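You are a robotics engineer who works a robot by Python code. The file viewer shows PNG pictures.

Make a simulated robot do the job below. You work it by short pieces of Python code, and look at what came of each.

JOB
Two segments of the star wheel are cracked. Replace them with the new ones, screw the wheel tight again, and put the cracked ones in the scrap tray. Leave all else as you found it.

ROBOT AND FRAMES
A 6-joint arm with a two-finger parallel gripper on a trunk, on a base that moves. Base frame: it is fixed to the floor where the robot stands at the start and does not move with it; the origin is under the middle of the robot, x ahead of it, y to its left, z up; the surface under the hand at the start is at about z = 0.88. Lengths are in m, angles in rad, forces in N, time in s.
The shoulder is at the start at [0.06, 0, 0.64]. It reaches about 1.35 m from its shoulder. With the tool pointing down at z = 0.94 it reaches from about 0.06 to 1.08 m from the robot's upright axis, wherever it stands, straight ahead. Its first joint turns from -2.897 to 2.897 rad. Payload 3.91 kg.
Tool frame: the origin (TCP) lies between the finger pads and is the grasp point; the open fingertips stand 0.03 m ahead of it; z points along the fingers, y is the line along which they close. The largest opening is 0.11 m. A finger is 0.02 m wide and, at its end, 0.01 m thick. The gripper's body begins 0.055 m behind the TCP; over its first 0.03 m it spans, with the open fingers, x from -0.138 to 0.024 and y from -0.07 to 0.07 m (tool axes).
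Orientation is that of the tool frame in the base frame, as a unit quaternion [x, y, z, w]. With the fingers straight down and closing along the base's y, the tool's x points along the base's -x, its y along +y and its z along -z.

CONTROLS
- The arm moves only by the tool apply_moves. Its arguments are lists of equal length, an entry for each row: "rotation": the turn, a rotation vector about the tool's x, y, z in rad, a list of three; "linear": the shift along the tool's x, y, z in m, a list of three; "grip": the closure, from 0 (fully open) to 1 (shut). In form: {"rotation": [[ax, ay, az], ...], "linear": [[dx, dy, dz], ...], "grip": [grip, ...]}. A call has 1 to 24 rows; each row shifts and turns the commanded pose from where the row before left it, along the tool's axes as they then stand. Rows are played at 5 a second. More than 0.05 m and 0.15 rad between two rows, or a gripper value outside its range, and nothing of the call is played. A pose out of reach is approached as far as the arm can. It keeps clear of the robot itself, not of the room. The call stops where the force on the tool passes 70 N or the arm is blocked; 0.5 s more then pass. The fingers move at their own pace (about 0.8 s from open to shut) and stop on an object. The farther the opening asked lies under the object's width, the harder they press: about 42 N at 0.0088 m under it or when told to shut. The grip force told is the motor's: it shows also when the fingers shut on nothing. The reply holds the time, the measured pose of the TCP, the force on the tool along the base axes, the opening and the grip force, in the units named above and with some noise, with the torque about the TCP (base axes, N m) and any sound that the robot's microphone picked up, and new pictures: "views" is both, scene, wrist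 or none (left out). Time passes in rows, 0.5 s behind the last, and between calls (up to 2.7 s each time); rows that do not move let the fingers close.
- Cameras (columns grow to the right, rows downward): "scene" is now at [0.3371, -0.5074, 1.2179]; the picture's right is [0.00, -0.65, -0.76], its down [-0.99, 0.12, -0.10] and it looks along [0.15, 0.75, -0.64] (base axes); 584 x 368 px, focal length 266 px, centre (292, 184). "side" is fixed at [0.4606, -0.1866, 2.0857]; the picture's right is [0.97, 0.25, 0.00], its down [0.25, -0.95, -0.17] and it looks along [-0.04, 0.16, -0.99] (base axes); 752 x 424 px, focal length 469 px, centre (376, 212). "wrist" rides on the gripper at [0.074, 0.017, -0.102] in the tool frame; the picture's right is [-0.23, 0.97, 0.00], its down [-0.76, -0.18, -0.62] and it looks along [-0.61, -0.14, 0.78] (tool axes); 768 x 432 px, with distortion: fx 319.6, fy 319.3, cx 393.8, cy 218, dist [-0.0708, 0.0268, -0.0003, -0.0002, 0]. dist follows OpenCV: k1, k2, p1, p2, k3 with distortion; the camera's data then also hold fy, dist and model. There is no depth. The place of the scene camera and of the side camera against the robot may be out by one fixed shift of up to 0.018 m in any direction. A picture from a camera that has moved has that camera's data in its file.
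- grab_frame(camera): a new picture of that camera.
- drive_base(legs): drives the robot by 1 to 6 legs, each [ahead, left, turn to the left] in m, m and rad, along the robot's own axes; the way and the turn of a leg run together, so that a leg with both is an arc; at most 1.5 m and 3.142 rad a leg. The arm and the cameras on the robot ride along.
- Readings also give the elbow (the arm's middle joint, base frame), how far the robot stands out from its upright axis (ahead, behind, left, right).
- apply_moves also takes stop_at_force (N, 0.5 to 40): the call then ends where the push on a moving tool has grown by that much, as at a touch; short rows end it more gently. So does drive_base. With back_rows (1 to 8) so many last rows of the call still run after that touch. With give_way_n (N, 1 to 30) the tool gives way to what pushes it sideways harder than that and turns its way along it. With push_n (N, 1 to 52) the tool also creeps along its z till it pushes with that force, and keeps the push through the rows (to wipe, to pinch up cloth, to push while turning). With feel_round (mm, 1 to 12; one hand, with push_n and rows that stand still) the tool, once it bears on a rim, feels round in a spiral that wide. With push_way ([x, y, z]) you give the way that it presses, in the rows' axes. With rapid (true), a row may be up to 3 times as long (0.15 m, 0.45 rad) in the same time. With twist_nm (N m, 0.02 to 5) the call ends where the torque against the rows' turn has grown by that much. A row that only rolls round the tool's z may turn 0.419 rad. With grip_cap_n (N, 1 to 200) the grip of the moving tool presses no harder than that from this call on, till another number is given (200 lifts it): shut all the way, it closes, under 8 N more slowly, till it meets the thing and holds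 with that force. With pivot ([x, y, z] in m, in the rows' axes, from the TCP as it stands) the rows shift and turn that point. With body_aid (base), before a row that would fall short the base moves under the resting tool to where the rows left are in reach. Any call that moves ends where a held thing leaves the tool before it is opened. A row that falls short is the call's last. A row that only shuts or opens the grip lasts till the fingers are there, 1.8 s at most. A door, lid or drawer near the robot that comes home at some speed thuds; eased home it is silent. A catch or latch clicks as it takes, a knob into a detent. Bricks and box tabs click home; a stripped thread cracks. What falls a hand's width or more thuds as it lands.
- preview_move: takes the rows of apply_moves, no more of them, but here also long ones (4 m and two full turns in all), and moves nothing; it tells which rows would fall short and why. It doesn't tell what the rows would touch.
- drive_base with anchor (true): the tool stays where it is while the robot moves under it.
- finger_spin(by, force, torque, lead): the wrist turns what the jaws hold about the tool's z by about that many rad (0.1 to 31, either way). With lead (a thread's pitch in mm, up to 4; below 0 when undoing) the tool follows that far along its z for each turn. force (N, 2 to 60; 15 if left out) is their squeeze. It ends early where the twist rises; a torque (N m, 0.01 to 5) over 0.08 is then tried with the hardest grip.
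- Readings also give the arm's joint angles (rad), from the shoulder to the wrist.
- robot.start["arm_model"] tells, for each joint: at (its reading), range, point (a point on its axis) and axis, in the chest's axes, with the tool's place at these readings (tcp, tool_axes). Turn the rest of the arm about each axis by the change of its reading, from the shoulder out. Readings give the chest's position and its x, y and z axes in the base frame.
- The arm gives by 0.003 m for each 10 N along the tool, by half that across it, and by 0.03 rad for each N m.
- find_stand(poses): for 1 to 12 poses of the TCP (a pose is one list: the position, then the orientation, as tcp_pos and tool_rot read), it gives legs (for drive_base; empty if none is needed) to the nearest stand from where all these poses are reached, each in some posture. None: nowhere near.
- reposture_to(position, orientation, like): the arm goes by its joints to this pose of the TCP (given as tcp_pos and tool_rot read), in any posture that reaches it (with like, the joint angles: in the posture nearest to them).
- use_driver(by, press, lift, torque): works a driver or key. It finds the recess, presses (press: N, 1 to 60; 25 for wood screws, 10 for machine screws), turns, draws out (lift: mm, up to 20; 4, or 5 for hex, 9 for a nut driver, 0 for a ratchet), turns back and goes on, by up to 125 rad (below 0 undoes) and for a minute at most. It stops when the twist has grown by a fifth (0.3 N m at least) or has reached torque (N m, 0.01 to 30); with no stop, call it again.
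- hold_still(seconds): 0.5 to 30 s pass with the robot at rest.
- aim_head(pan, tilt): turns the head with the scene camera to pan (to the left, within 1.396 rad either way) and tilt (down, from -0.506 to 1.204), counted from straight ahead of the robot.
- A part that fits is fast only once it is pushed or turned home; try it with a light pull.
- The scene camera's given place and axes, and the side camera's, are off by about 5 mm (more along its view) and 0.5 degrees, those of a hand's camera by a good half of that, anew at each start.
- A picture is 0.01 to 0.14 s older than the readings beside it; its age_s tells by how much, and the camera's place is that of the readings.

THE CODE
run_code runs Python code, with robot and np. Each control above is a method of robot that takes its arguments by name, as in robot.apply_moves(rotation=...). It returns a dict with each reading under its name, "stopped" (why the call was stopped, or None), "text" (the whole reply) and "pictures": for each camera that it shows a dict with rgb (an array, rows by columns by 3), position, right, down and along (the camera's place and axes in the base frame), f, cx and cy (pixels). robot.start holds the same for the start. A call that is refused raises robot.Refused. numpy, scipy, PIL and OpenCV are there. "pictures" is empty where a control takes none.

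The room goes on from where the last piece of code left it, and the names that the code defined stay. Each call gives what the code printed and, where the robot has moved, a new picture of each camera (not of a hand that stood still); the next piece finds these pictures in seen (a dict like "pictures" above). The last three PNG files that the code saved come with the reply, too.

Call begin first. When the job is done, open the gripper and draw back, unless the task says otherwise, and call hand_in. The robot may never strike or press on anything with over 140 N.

Request:
begin()

```text
The code runs in /workdir/runs/start0.
time: 0.0
tcp_pos: [0.2102, -0.5882, 1.1574]
tool_rot: [-0.001, 1.0, 0.0, 0.0]
ft_force: [0.8, -0.9, 0.9]
torque: [0.01, 0.02, 0.01]
grip_width: 0.1101
grip_force: 0.0
joint angles: [1.323, 0.042, 0.0, 1.367, 0.0, 1.73, -1.323]
elbow: [0.0793, -0.0707, 1.2287]
robot x, y, heading: [-0.0003, -0.0009, 0.002]
stands out: [0.35, 0.305, 0.305, 0.659]
chest position: [0.0614, -0.0019, 0.6396]
chest axes: [[1.0, 0.0, -0.0015], [0.0, 1.0, 0.0022], [0.0015, -0.0022, 1.0]]
head pan, tilt: [0.864, -0.154]
at 0 s; pictures: scene, wrist, side
```

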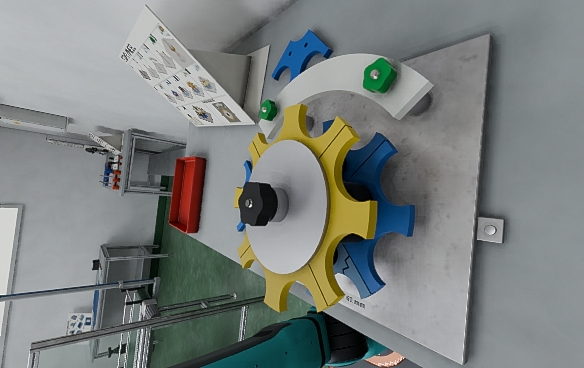

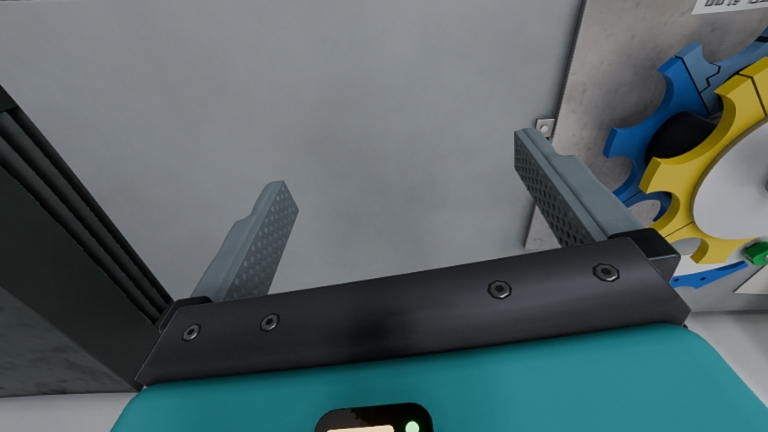

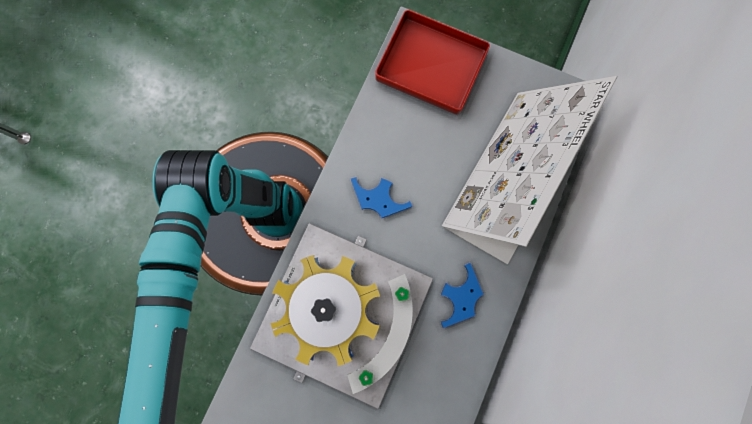

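```python
from PIL import Image
import cv2, os
print(robot.start.keys())
for k,v in robot.start.items():
    if k not in('pictures','text'): print(k,v)
for k,p in robot.start['pictures'].items():
    print(k,{a:(b if a!='rgb' else b.shape) for a,b in p.items()})
def crop(p,box,scale,name):
    im=Image.fromarray(p['rgb'] if isinstance(p,dict) else p).crop(box)
    im=im.resize((int(im.width*scale),int(im.height*scale)),Image.LANCZOS); im.save(name); return im
P=robot.start['pictures']
crop(P['side'],(230,160,510,420),4,'a.png')
crop(P['side'],(420,50,640,280),4,'b.png')
Image.fromarray(P['scene']['rgb']).rotate(-90,expand=True).resize((368*3,584*3),Image.LANCZOS).save('c.png')
```

```text
dict_keys(['stopped', 'text', 'time', 'tcp_pos', 'tool_rot', 'ft_force', 'torque', 'grip_width', 'grip_force', 'joint angles', 'elbow', 'robot x, y, heading', 'stands out', 'chest position', 'chest axes', 'head pan, tilt', 'pictures', 'arm_model'])
stopped None
time 0.0
tcp_pos [0.2102, -0.5882, 1.1574]
tool_rot [-0.001, 1.0, 0.0, 0.0]
ft_force [0.8, -0.9, 0.9]
torque [0.01, 0.02, 0.01]
grip_width 0.1101
grip_force 0.0
joint angles [1.323, 0.042, 0.0, 1.367, 0.0, 1.73, -1.323]
elbow [0.0793, -0.0707, 1.2287]
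robot x, y, heading [-0.0003, -0.0009, 0.002]
stands out [0.35, 0.305, 0.305, 0.659]
chest position [0.0614, -0.0019, 0.6396]
chest axes [[1.0, 0.0, -0.0015], [0.0, 1.0, 0.0022], [0.0015, -0.0022, 1.0]]
head pan, tilt [0.864, -0.154]
arm_model {'at': [1.32261, 0.04241, 0.0, 1.36642, 0.00052, 1.72962, -1.32331], 'range': [[-2.86234, 2.86234], [-1.46608, 2.05949], [0.0, 0.0], [0.03491, 2.56563], [-2.86234, 2.86234], [-2.00713, 2.00713], [-3.00197, 3.00197]], 'point': [[-0.0007, 0.0011, -0.1494], [-0.001, 0.0014, 0.0006], [0.0006, -0.0055, 0.1783], [0.0157, -0.0665, 0.5911], [0.0562, -0.2266, 0.6654], [0.1463, -0.5825, 0.7262], [0.1465, -0.5828, 0.6562]], 'axis': [[0.0015, -0.0022, -1.0], [0.9694, 0.2457, 0.0009], [0.0, 0.0, 0.0], [0.9694, 0.2457, 0.0009], [0.2422, -0.9563, 0.1636], [0.9693, 0.2457, 0.0014], [0.0027, -0.005, -1.0]], 'slides': [False, False, False, False, False, False, False], 'tcp': [0.1469, -0.5835, 0.5213], 'tool_axes': [[-1.0, -0.0007, -0.0027], [-0.0007, 1.0, -0.005], [0.0027, -0.005, -1.0]]}
scene {'position': array([ 0.3371, -0.5074,  1.2179]), 'right': array([ 3.000e-04, -6.496e-01, -7.602e-01]), 'down': array([-0.9882,  0.1161, -0.0996]), 'along': array([ 0.153 ,  0.7513, -0.642 ]), 'f': 265.5, 'cx': 292.0, 'cy': 184.0, 'age_s': 0.042, 'rgb': (368, 584, 3)}
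wrist {'position': array([ 0.137 , -0.5709,  1.2591]), 'right': array([ 2.276e-01,  9.737e-01, -9.000e-04]), 'down': array([ 0.7616, -0.1774,  0.6232]), 'along': array([ 0.6068, -0.1426, -0.782 ]), 'f': 319.6, 'cx': 393.8, 'cy': 218.0, 'fy': 319.3, 'dist': array([-0.0708,  0.0268, -0.0003, -0.0002,  0.    ]), 'model': 'radial', 'age_s': 0.024, 'rgb': (432, 768, 3)}
side {'position': array([ 0.4606, -0.1866,  2.0857]), 'right': array([0.9681, 0.2505, 0.    ]), 'down': array([ 0.2469, -0.9541, -0.1694]), 'along': array([-0.0424,  0.164 , -0.9856]), 'f': 469.3, 'cx': 376.0, 'cy': 212.0, 'age_s': 0.031, 'rgb': (424, 752, 3)}
at 0 s; pictures: a.png, b.png, c.png
```

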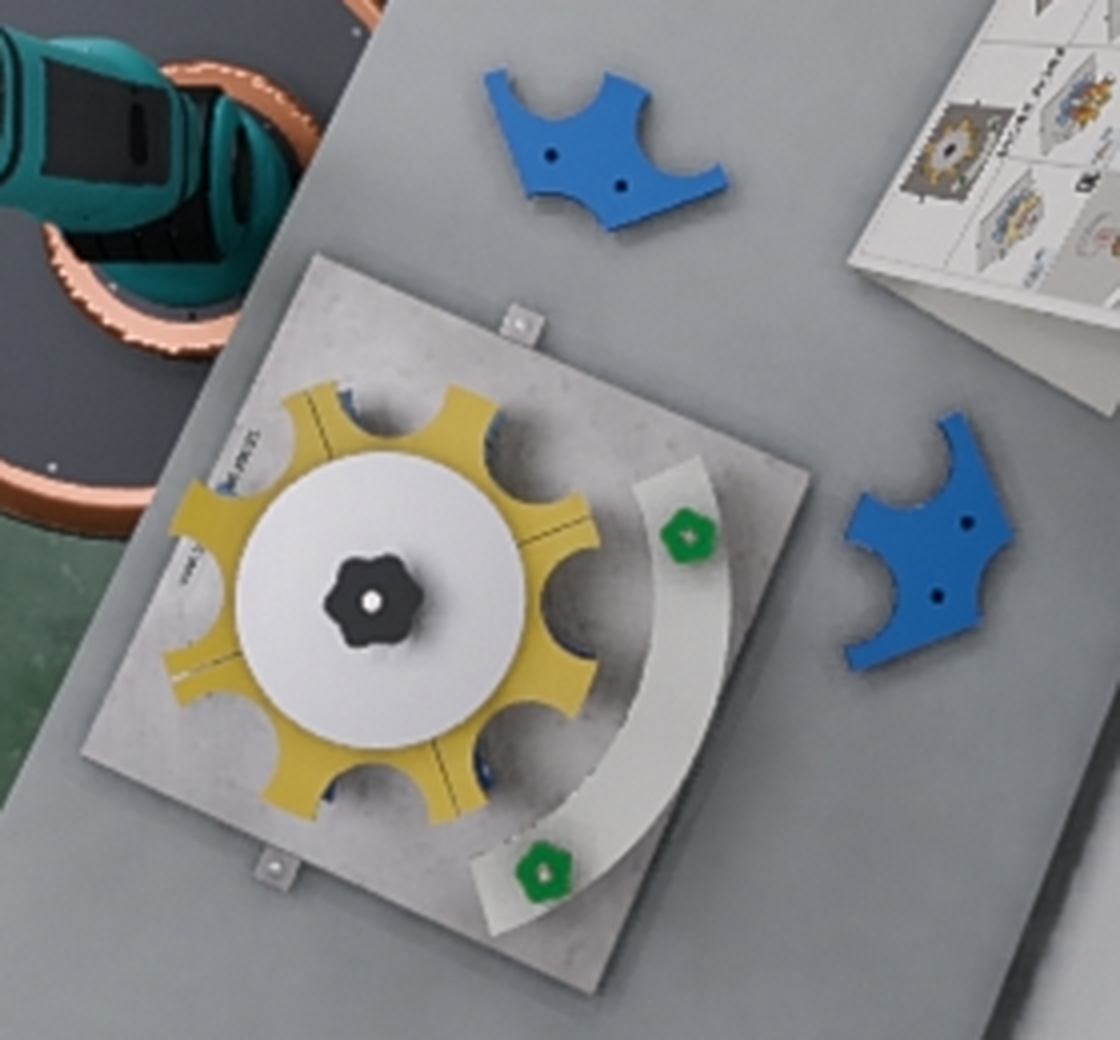

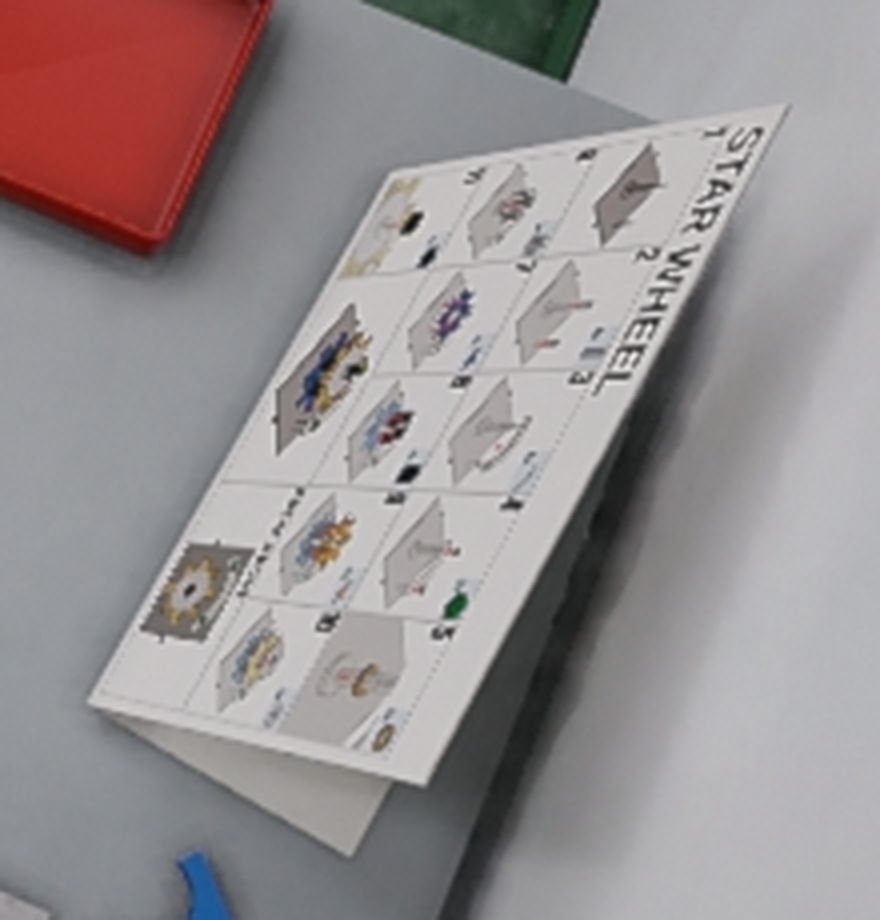

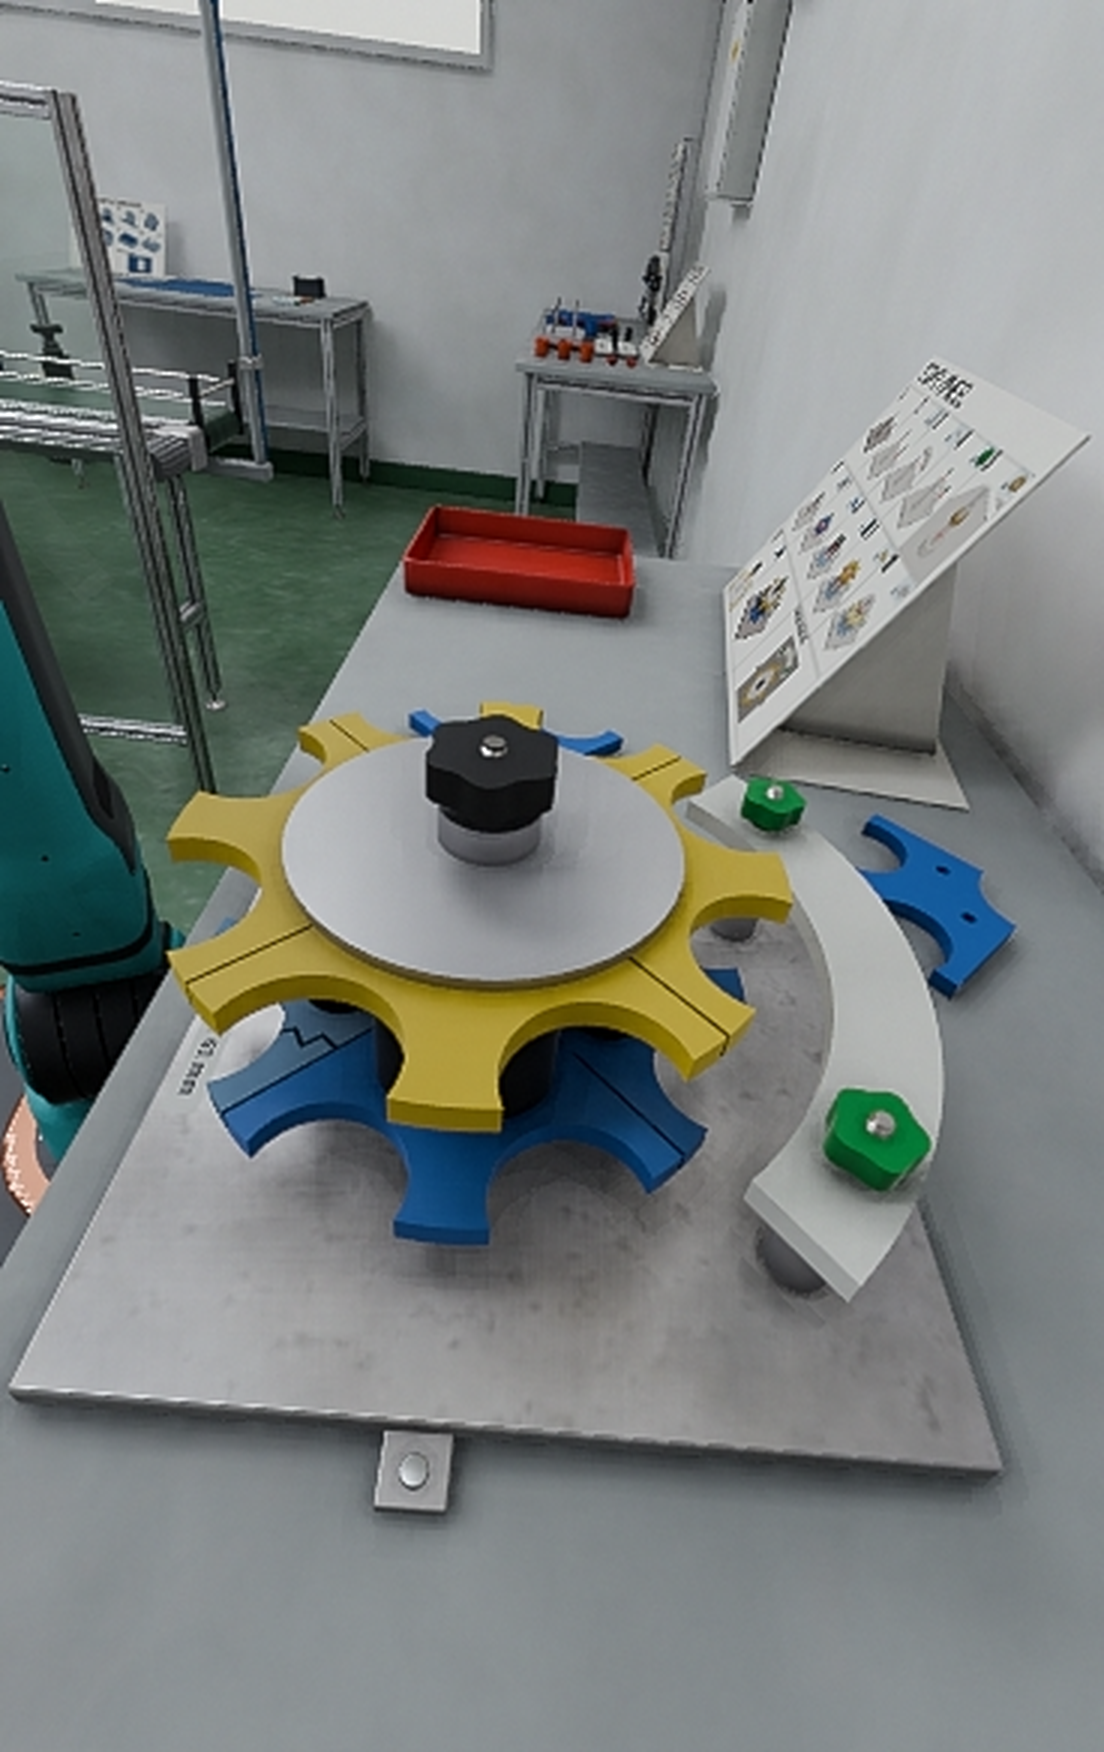

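```python
from scipy.spatial.transform import Rotation as Rot
np.set_printoptions(precision=4,suppress=True,linewidth=160)
def ray(p,u,v):
    if 'dist' in p:
        K=np.array([[p['f'],0,p['cx']],[0,p['fy'],p['cy']],[0,0,1]])
        x,y=cv2.undistortPointsIter(np.array([[[u,v]]],float),K,np.array(p['dist'],float),None,None,(3,50,1e-9))[0,0]
    else:
        x=(u-p['cx'])/p['f']; y=(v-p['cy'])/p['f']
    d=np.array(p['along'])+x*np.array(p['right'])+y*np.array(p['down'])
    return np.array(p['position'],float),d/np.linalg.norm(d)
def onz(p,u,v,z):
    o,d=ray(p,u,v); return o+d*(z-o[2])/d[2]
def proj(p,X):
    X=np.atleast_2d(X)-np.array(p['position'])
    c=np.stack([X@np.array(p['right']),X@np.array(p['down']),X@np.array(p['along'])],1)
    x=c[:,0]/c[:,2]; y=c[:,1]/c[:,2]
    if 'dist' in p:
        k1,k2,p1,p2,k3=p['dist']; r2=x*x+y*y; g=1+k1*r2+k2*r2**2+k3*r2**3
        x,y=x*g+2*p1*x*y+p2*(r2+2*x*x), y*g+p1*(r2+2*y*y)+2*p2*x*y
    return np.stack([p['cx']+p['f']*x,p['cy']+p.get('fy',p['f'])*y],1)
def tri(obs):
    A=np.zeros((3,3));b=np.zeros(3);R=[]
    for p,u,v in obs:
        o,d=ray(p,u,v);M=np.eye(3)-np.outer(d,d);A+=M;b+=M@o;R.append((o,M))
    X=np.linalg.solve(A,b); return X,[round(float(np.linalg.norm(M@(X-o))),4) for o,M in R]
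S=P['side'];C=P['scene']
print('knob',tri([(S,322.8,310),(C,249.5,203)]))
print('green near',tri([(S,366,378),(C,374.5,74.5)]))
print('green far',tri([(S,402,294),(C,264,110)]))
print('tab',tri([(S,298.7,376.5),(C,490,230)]))
print('corner1',tri([(S,250.5,348),(C,463,364)]))
print('corner2',tri([(S,378.7,408),(C,490,34.5)]))
for n,uv in dict(tableA=(402,8),tableB=(203,423),tableC=(476,423),tableD=(585,80),tray1=(378,78),tray2=(458,112),card1=(442,226),card2=(508,264),n1=(377,203),n2=(467,300),c3=(309,224),c4=(432,278)).items():
    print(n,onz(S,*uv,0.88))
print(robot.start['text'])
```

```text
knob (array([ 0.3606, -0.2506,  1.0612]), [0.0009, 0.0009])
green near (array([ 0.4863, -0.3735,  0.9947]), [0.0004, 0.0004])
green far (array([ 0.5188, -0.1744,  0.9919]), [0.0004, 0.0004])
tab (array([ 0.3303, -0.4297,  0.8877]), [0.002, 0.002])
corner1 (array([ 0.1949, -0.3943,  0.8882]), [0.0002, 0.0002])
corner2 (array([ 0.5359, -0.4502,  0.8941]), [0.0008, 0.0008])
tableA [0.3336 0.5969 0.88  ]
tableB [ 0.1333 -0.5924  0.88  ]
tableC [ 0.7728 -0.4269  0.88  ]
tableD [0.871  0.5126 0.88  ]
tray1 [0.3207 0.3762 0.88  ]
tray2 [0.5547 0.3354 0.88  ]
card1 [0.5837 0.0212 0.88  ]
card2 [ 0.7694 -0.0321  0.88  ]
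n1 [0.4053 0.0378 0.88  ]
n2 [ 0.6877 -0.1467  0.88  ]
c3 [ 0.2483 -0.0601  0.88  ]
c4 [ 0.5894 -0.1153  0.88  ]
time: 0.0
tcp_pos: [0.2102, -0.5882, 1.1574]
tool_rot: [-0.001, 1.0, 0.0, 0.0]
ft_force: [0.8, -0.9, 0.9]
torque: [0.01, 0.02, 0.01]
grip_width: 0.1101
grip_force: 0.0
joint angles: [1.323, 0.042, 0.0, 1.367, 0.0, 1.73, -1.323]
elbow: [0.0793, -0.0707, 1.2287]
robot x, y, heading: [-0.0003, -0.0009, 0.002]
stands out: [0.35, 0.305, 0.305, 0.659]
chest position: [0.0614, -0.0019, 0.6396]
chest axes: [[1.0, 0.0, -0.0015], [0.0, 1.0, 0.0022], [0.0015, -0.0022, 1.0]]
head pan, tilt: [0.864, -0.154]
at 0 s; pictures: none, as the robot has not moved
```

```python
st={'last':robot.start,'grip':0.0}
def upd(r):
    st['last']=r; return r
def pose():
    r=st['last']; return np.array(r['tcp_pos'],float),Rot.from_quat(r['tool_rot'])
def down(yaw):
    # fingers straight down; yaw=0: tool x = -base x, tool y = +base y
    return Rot.from_euler('z',yaw)*Rot.from_quat([0,1,0,0])
def yaw_of(R):
    y=R.apply([0,1,0]); return np.arctan2(-y[0],y[1])
def rows_to(p0,R0,p1,R1,step=0.04,rstep=0.13,nmin=1):
    dp=np.array(p1)-p0; rv=(R0.inv()*R1).as_rotvec()
    n=int(max(nmin,np.ceil(np.linalg.norm(dp)/step-1e-9),np.ceil(np.linalg.norm(rv)/rstep-1e-9)))
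    L=[];W=[];R=R0
    for i in range(n):
        L.append(R.inv().apply(dp/n).tolist());W.append((rv/n).tolist());R=R*Rot.from_rotvec(rv/n)
    return L,W
def show(r,tag=''):
    R=Rot.from_quat(r['tool_rot'])
    print(tag,'t',r['time'],'p',np.array(r['tcp_pos']),'yaw %.3f'%yaw_of(R),'zax',R.apply([0,0,1]).round(3),'F',r['ft_force'],'T',r['torque'],'w',r['grip_width'],'gf',r['grip_force'],'STOP' if r['stopped'] else '',r['stopped'] or '')
    for k in r:
        if 'sound' in k or 'heard' in k: print('   ',k,r[k])
def goto(p1,R1=None,grip=None,step=0.04,rstep=0.13,views='none',quiet=False,**kw):
    p0,R0=pose()
    if R1 is None: R1=R0
    if grip is not None: st['grip']=grip
    L,W=rows_to(p0,R0,p1,R1,step,rstep)
    for i in range(0,len(L),24):
        lastc=i+24>=len(L)
        r=upd(robot.apply_moves(rotation=W[i:i+24],linear=L[i:i+24],grip=[st['grip']]*len(L[i:i+24]),views=views if lastc else 'none',**kw))
        if r['stopped']: break
    if not quiet or r['stopped']: show(r)
    return r
def prev(p1,R1):
    p0,R0=pose()
    L,W=rows_to(p0,R0,p1,R1,0.3,0.5)
    return robot.preview_move(rotation=W,linear=L,grip=[st['grip']]*len(L))['text']
r=goto([0.21,-0.588,1.28],down(0),views='both')
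print(r['text'])
for k,p in r['pictures'].items():
    print(k,{a:(b if a!='rgb' else b.shape) for a,b in p.items()})
```

```text
t 2.2 p [ 0.2072 -0.5866  1.2828] yaw 0.002 zax [-0.002 -0.    -1.   ] F [-0.5, -0.1, -0.2] T [0.02, 0.02, -0.04] w 0.1101 gf 0.0  
time: 2.2
tcp_pos: [0.2072, -0.5866, 1.2828]
tool_rot: [-0.001, 1.0, 0.0, -0.001]
ft_force: [-0.5, -0.1, -0.2]
torque: [0.02, 0.02, -0.04]
grip_width: 0.1101
grip_force: 0.0
joint angles: [1.323, 0.127, 0.0, 1.019, 0.0, 1.993, -1.325]
elbow: [0.0894, -0.1167, 1.2206]
joints allow a turn about the tool's z of: [3.665, -1.047]
robot x, y, heading: [-0.0003, -0.0009, 0.002]
stands out: [0.348, 0.305, 0.305, 0.656]
chest position: [0.0614, -0.002, 0.6396]
chest axes: [[1.0, 0.0, -0.0015], [0.0, 1.0, 0.0024], [0.0015, -0.0024, 1.0]]
head pan, tilt: [0.864, -0.154]
scene {'position': array([ 0.3359, -0.5051,  1.343 ]), 'right': array([-0.0002, -0.6491, -0.7607]), 'down': array([-0.9883,  0.1161, -0.0988]), 'along': array([ 0.1524,  0.7518, -0.6415]), 'f': 265.5, 'cx': 292.0, 'cy': 184.0, 'age_s': 0.018, 'rgb': (368, 584, 3)}
wrist {'position': array([ 0.1349, -0.5685,  1.3835]), 'right': array([ 0.227 ,  0.9739, -0.0014]), 'down': array([ 0.7633, -0.177 ,  0.6215]), 'along': array([ 0.605 , -0.142 , -0.7834]), 'f': 319.6, 'cx': 393.8, 'cy': 218.0, 'fy': 319.3, 'dist': array([-0.0708,  0.0268, -0.0003, -0.0002,  0.    ]), 'model': 'radial', 'age_s': 0.033, 'rgb': (432, 768, 3)}
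at 2 s; pictures: scene, wrist, side
```

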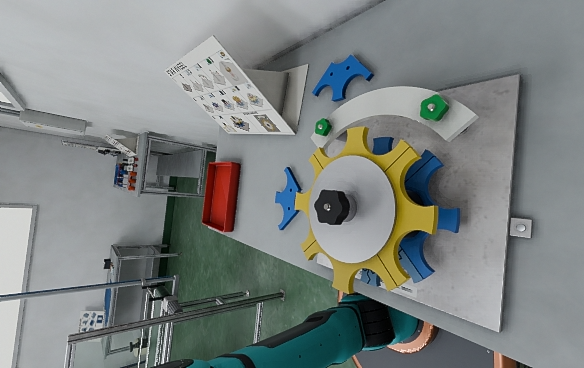

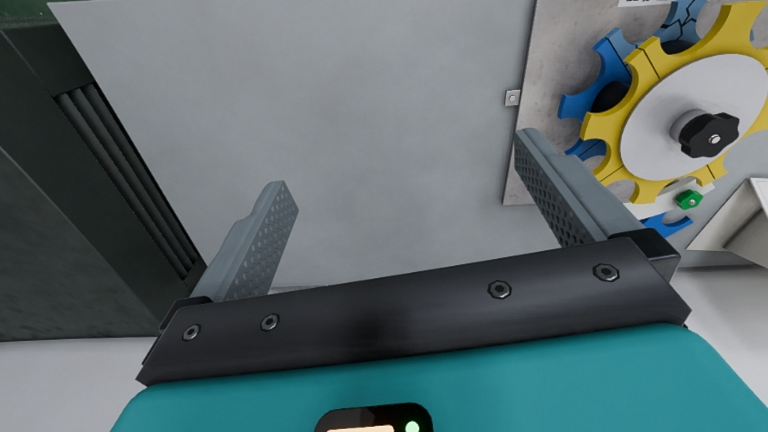

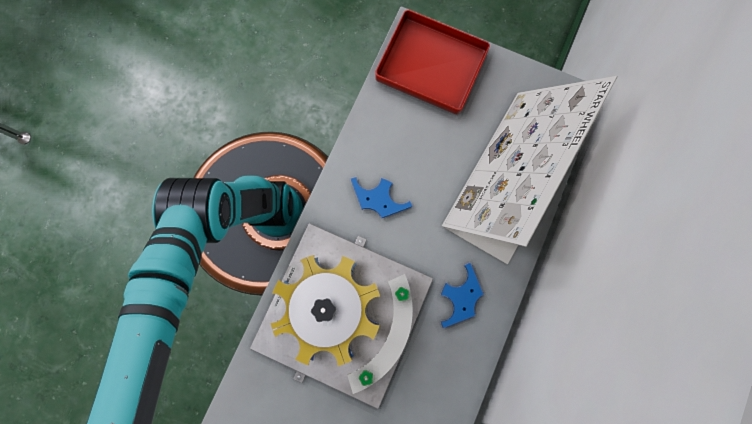

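```python
S=seen['side'];C=seen['scene']
cs=[]
for a,b in [((442,226),(295,134)),((526.5,246.5),(213,36)),((617.5,76),(165,69)),((517,93),(228,134))]:
    X,e=tri([(S,*a),(C,*b)]);print(X,e);cs.append(X)
cs=np.array(cs);cc=cs.mean(0);n=np.cross(cs[1]-cs[0],cs[3]-cs[0]);n/=np.linalg.norm(n);print(cc,n)
p,R=pose()
for k in('scene','wrist'):
    c=seen[k];print(k,R.inv().apply(c['position']-p),R.inv().apply(c['right']),R.inv().apply(c['down']),R.inv().apply(c['along']))
```

```text
[0.5829 0.0209 0.8832] [0.0005, 0.0005]
[ 0.7277 -0.0203  1.1443] [0.0035, 0.0035]
[0.8505 0.3916 1.1349] [0.0002, 0.0002]
[0.6961 0.4305 0.8786] [0.0027, 0.0027]
[0.7143 0.2057 1.0102] [-0.8336  0.236   0.4994]
scene [-0.1287  0.0812 -0.0605] [-0.     -0.6491  0.7607] [0.9879 0.1181 0.1008] [-0.1552  0.7515  0.6412]
wrist [ 0.0725  0.0182 -0.1006] [-0.2289  0.9734  0.0009] [-0.7617 -0.1785 -0.623 ] [-0.6063 -0.1432  0.7822]
at 2 s; pictures: none, as the robot has not moved
```

```python
WC_pos=np.array([0.074,0.017,-0.102])
_r=np.array([-0.2283,0.9736,0.0005]);_a=np.array([-0.6065,-0.143,0.7821]);_r/=np.linalg.norm(_r);_a-=_r*(_a@_r);_a/=np.linalg.norm(_a)
WC_R=Rot.from_matrix(np.stack([_r,np.cross(_a,_r),_a],1))
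def look_pose(target,dirn,dist,right,off=0.27):
    # wrist camera so that target is seen 'off' rad above the picture's middle
    d=np.array(dirn,float);d/=np.linalg.norm(d);r=np.array(right,float);r-=d*(r@d);r/=np.linalg.norm(r)
    Rc=Rot.from_matrix(np.stack([r,np.cross(d,r),d],1))*Rot.from_rotvec([-off,0,0])
    Rt=Rc*WC_R.inv(); pc=np.array(target)-d*dist
    return pc-Rt.apply(WC_pos),Rt
hz=cs[3]-cs[0];hz/=np.linalg.norm(hz)
p1,R1=look_pose(cc,-n,0.30,hz)
print(p1,R1.as_matrix())
print(prev([0.45,-0.2,1.28],down(0)))
r=goto([0.45,-0.2,1.28],down(0))
print(prev(p1,R1))
```

```text
[0.5818 0.244  1.1242] [[-0.8123  0.0829  0.5774]
 [-0.0188  0.9856 -0.168 ]
 [-0.583  -0.1473 -0.799 ]]
every row is in reach
 t 5.3 p [ 0.4523 -0.2006  1.2777] yaw 0.002 zax [-0.002 -0.    -1.   ] F [-0.2, 0.4, 0.2] T [0.0, 0.02, -0.02] w 0.1101 gf 0.0  
every row is in reach
at 5 s; pictures: scene, wrist, side
```

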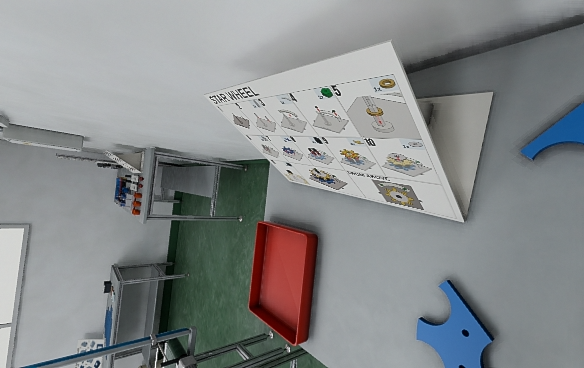

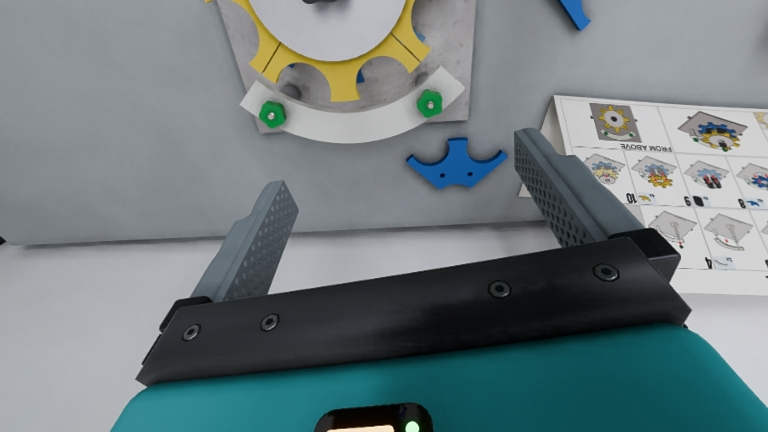

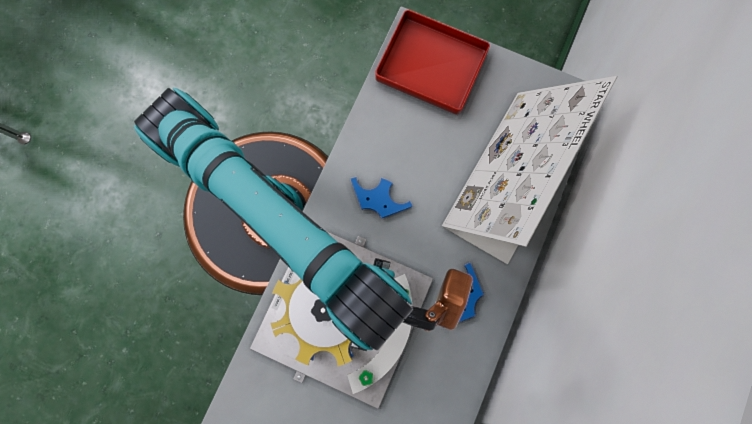

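```python
r=goto([0.5,0.15,1.26],R1)
r=goto(p1,R1,views='wrist')
im=Image.fromarray(r['pictures']['wrist']['rgb']).rotate(180).resize((1536,864),Image.LANCZOS);im.save('a.png')
```

```text
t 8.4 p [0.502  0.1492 1.2609] yaw -0.090 zax [ 0.582 -0.175 -0.794] F [-0.6, -0.6, 1.0] T [0.05, -0.03, 0.0] w 0.1101 gf 0.1  
 t 9.9 p [0.5809 0.2445 1.1236] yaw -0.082 zax [ 0.579 -0.167 -0.798] F [-0.2, 0.6, 0.1] T [0.02, -0.01, -0.02] w 0.1101 gf 0.0
at 10 s; pictures: scene, wrist, side, a.png
```

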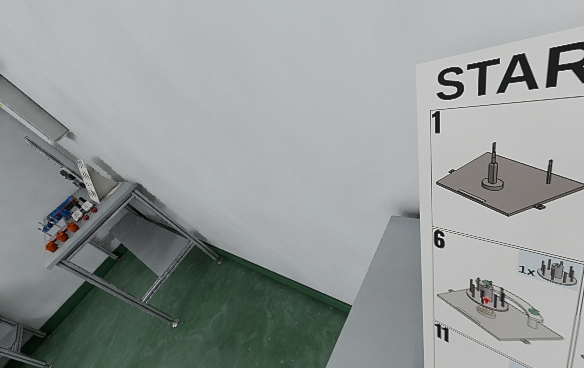

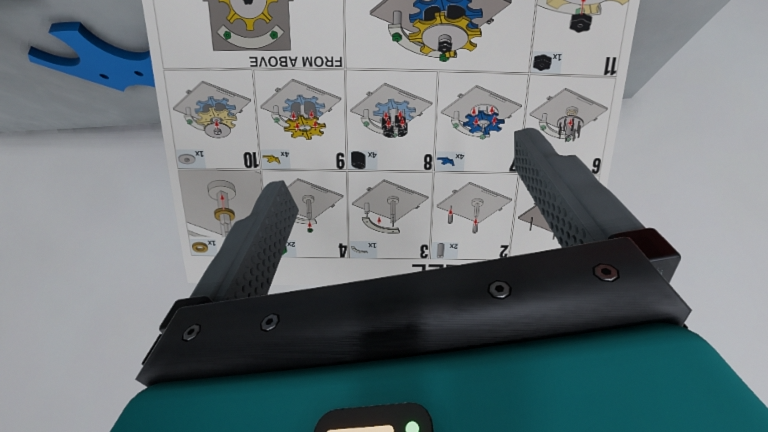

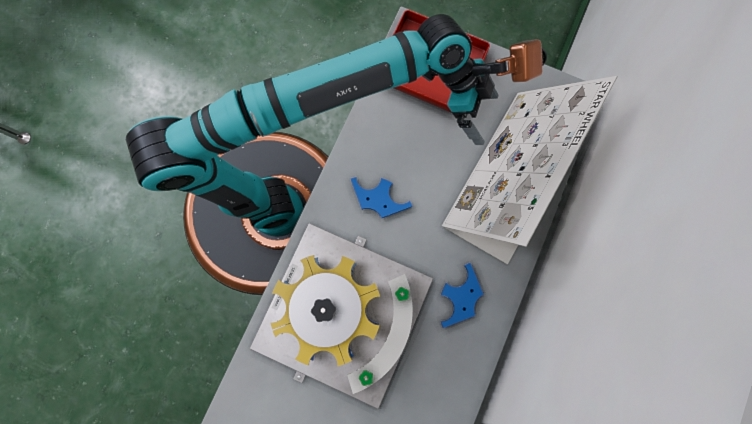

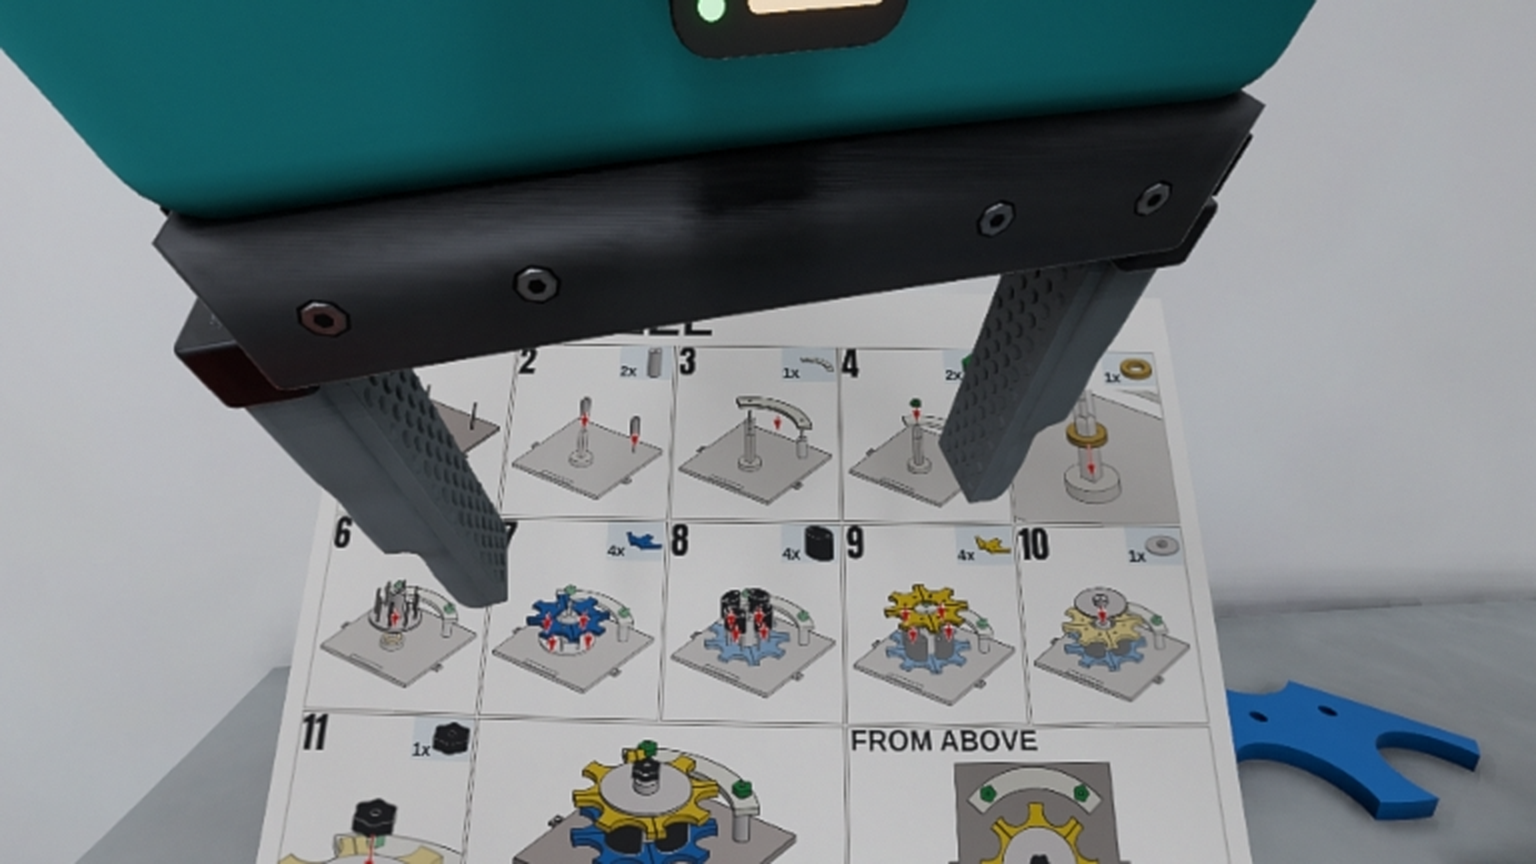

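```python
up=np.cross(hz,n); up*=np.sign(up[2])
ims=[]
for a,b in [(0.11,-0.01),(-0.06,-0.01),(0.0,-0.09)]:
    p1,R1=look_pose(cc+a*hz+b*up,-n,0.225,hz,off=0.33)
    r=goto(p1,R1,views='wrist')
    ims.append(r['pictures']['wrist'])
for i,p in enumerate(ims):
    Image.fromarray(p['rgb'][:260,100:680]).rotate(180).resize((1740,780),Image.LANCZOS).save('abc'[i]+'.png')
```

```text
t 11.3 p [0.6735 0.3331 1.083 ] yaw -0.091 zax [ 0.619 -0.175 -0.766] F [0.2, 0.4, 0.8] T [0.0, -0.02, 0.02] w 0.1101 gf 0.0  
 t 12.9 p [0.6247 0.1696 1.0865] yaw -0.090 zax [ 0.619 -0.181 -0.764] F [0.2, -0.2, -0.3] T [0.01, 0.01, 0.01] w 0.1101 gf 0.0  
 t 14.0 p [0.6022 0.2383 1.0162] yaw -0.096 zax [ 0.625 -0.183 -0.759] F [-0.4, -0.1, -0.2] T [0.01, 0.0, -0.04] w 0.1101 gf 0.1
at 14 s; pictures: scene, wrist, side, a.png, b.png, c.png
```

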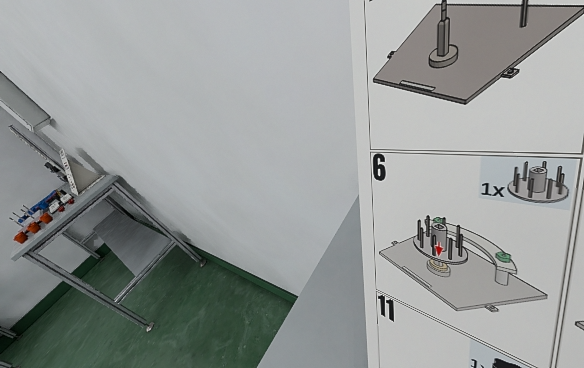

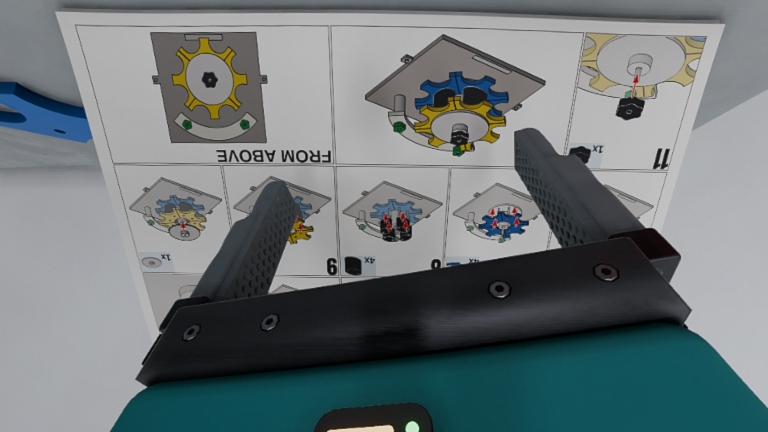

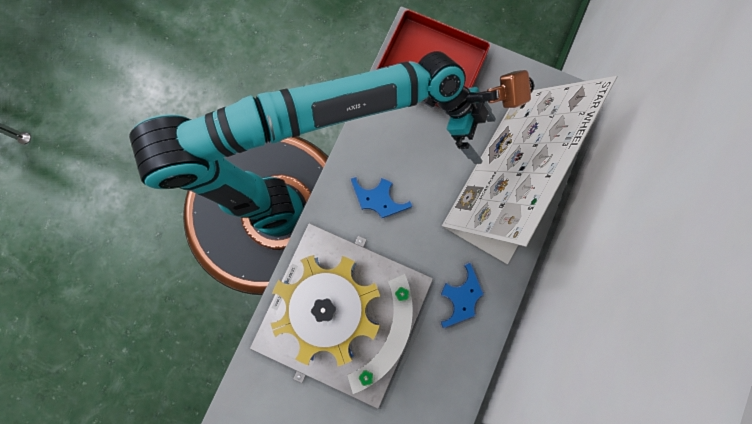

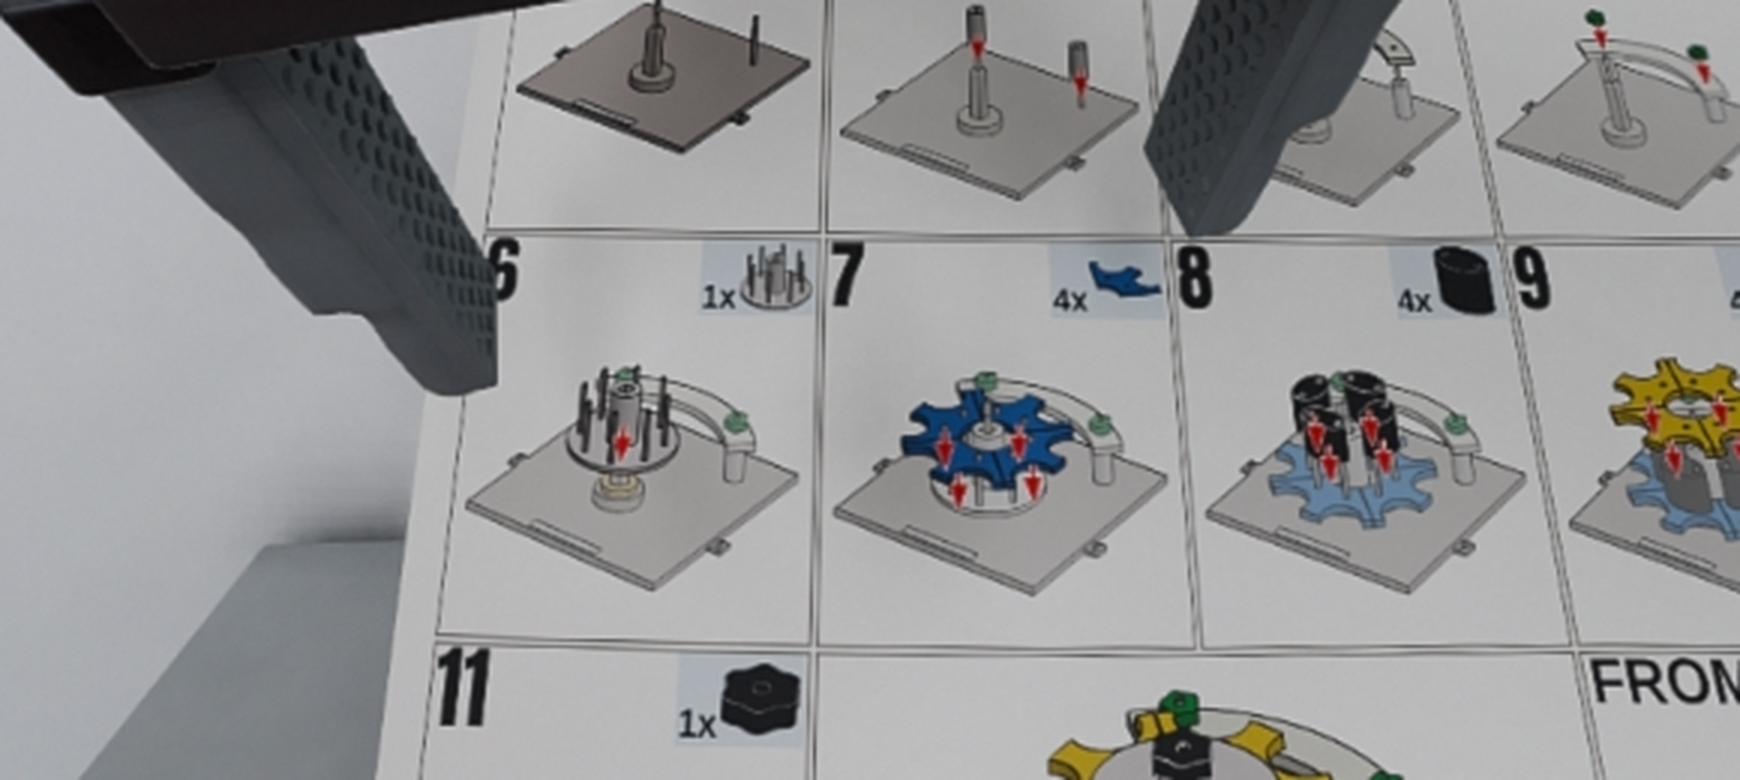

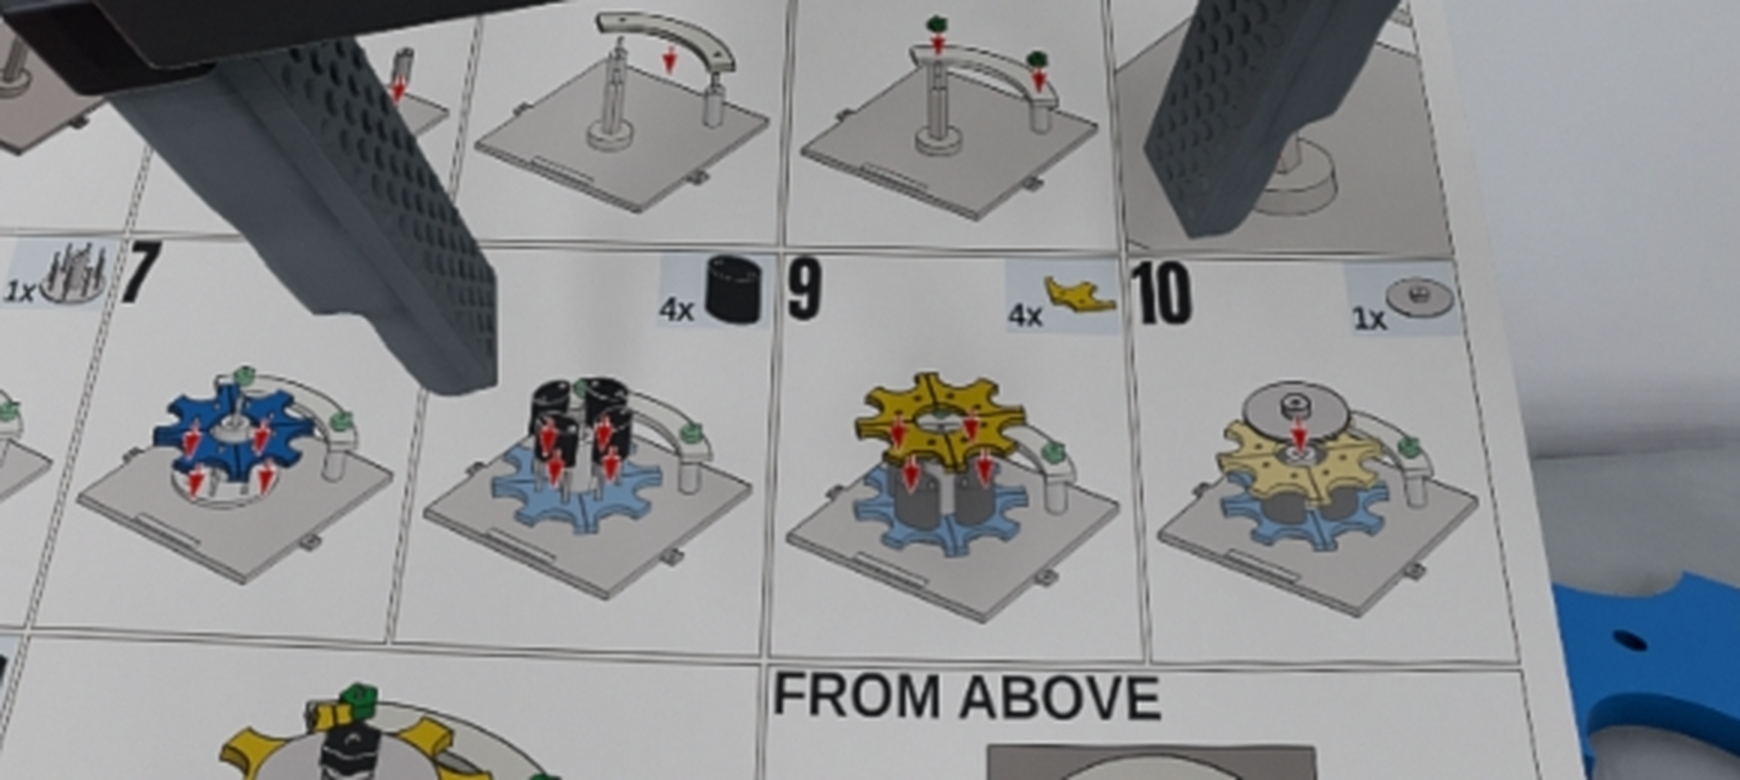

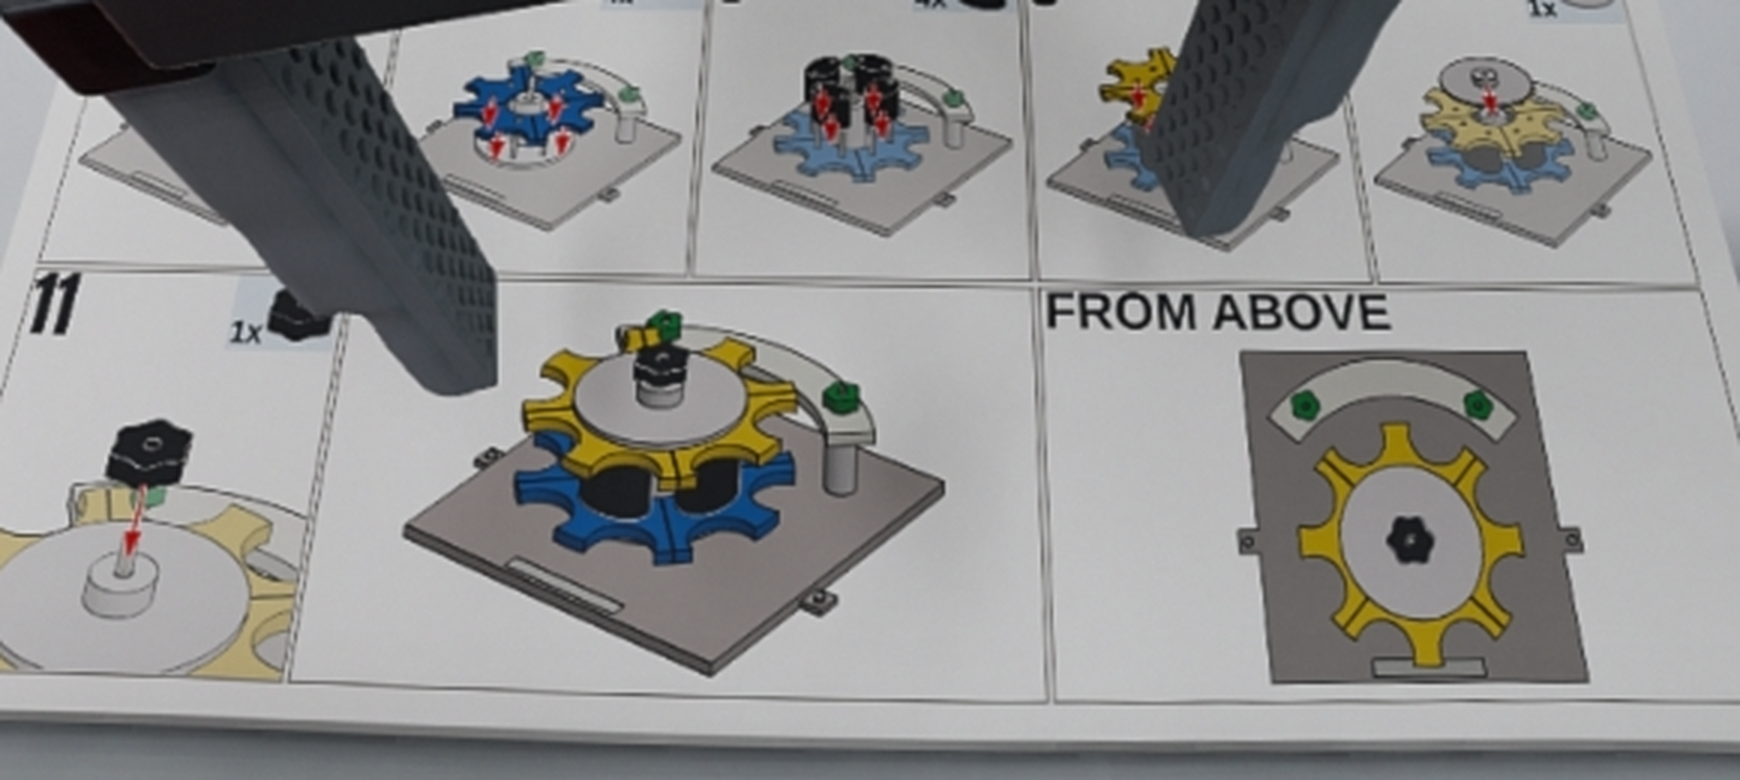

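```python
r=goto([0.5,0.15,1.18])
W0=np.array([0.3606,-0.2506])
r=goto([0.42,-0.05,1.15],down(0))
shots=[]
# wrist camera looks toward tool -x ; yaw=-pi/2 -> looks toward base -y
def snap(cams=('wrist','scene')):
    out={}
    for c in cams:
        g=robot.grab_frame(camera=c); out[c]=g['pictures'][c]
    shots.append(out); return out
def big(p,name,box=None,s=2):
    im=Image.fromarray(p['rgb'])
    if box: im=im.crop(box)
    im.resize((int(im.width*s),int(im.height*s)),Image.LANCZOS).save(name)
p1,R1=look_pose([0.36,-0.2,0.96],[0,-0.75,-0.66],0.3,[1,0,0],off=0.3)
print(p1,R1.as_matrix(),prev(p1,R1))
r=goto(p1+[0,0,0.08],R1)
r=goto(p1,R1)
o=snap();big(o['wrist'],'a.png',(130,0,660,280),3)
```

```text
t 15.8 p [0.4996 0.147  1.1816] yaw -0.091 zax [ 0.624 -0.18  -0.761] F [-0.8, 0.6, 0.8] T [0.01, -0.01, 0.03] w 0.1101 gf 0.0  
 t 17.6 p [ 0.4191 -0.0495  1.1493] yaw -0.004 zax [ 0.008  0.004 -1.   ] F [-0.6, 0.2, -0.1] T [0.0, 0.04, 0.02] w 0.1101 gf 0.0  
[ 0.3604 -0.089   1.1024] [[-0.2283  0.9736  0.0005]
 [ 0.8651  0.2031 -0.4586]
 [-0.4466 -0.1043 -0.8887]] every row is in reach
 t 20.4 p [ 0.3608 -0.0883  1.1818] yaw -1.370 zax [ 0.002 -0.459 -0.889] F [-0.7, 0.2, -0.3] T [0.01, -0.01, 0.02] w 0.1101 gf 0.0  
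 t 21.3 p [ 0.359  -0.0874  1.1003] yaw -1.363 zax [-0.003 -0.468 -0.884] F [0.5, 0.2, 0.5] T [-0.03, 0.07, -0.01] w 0.1101 gf 0.1
at 21 s; pictures: scene, wrist, side, a.png
```

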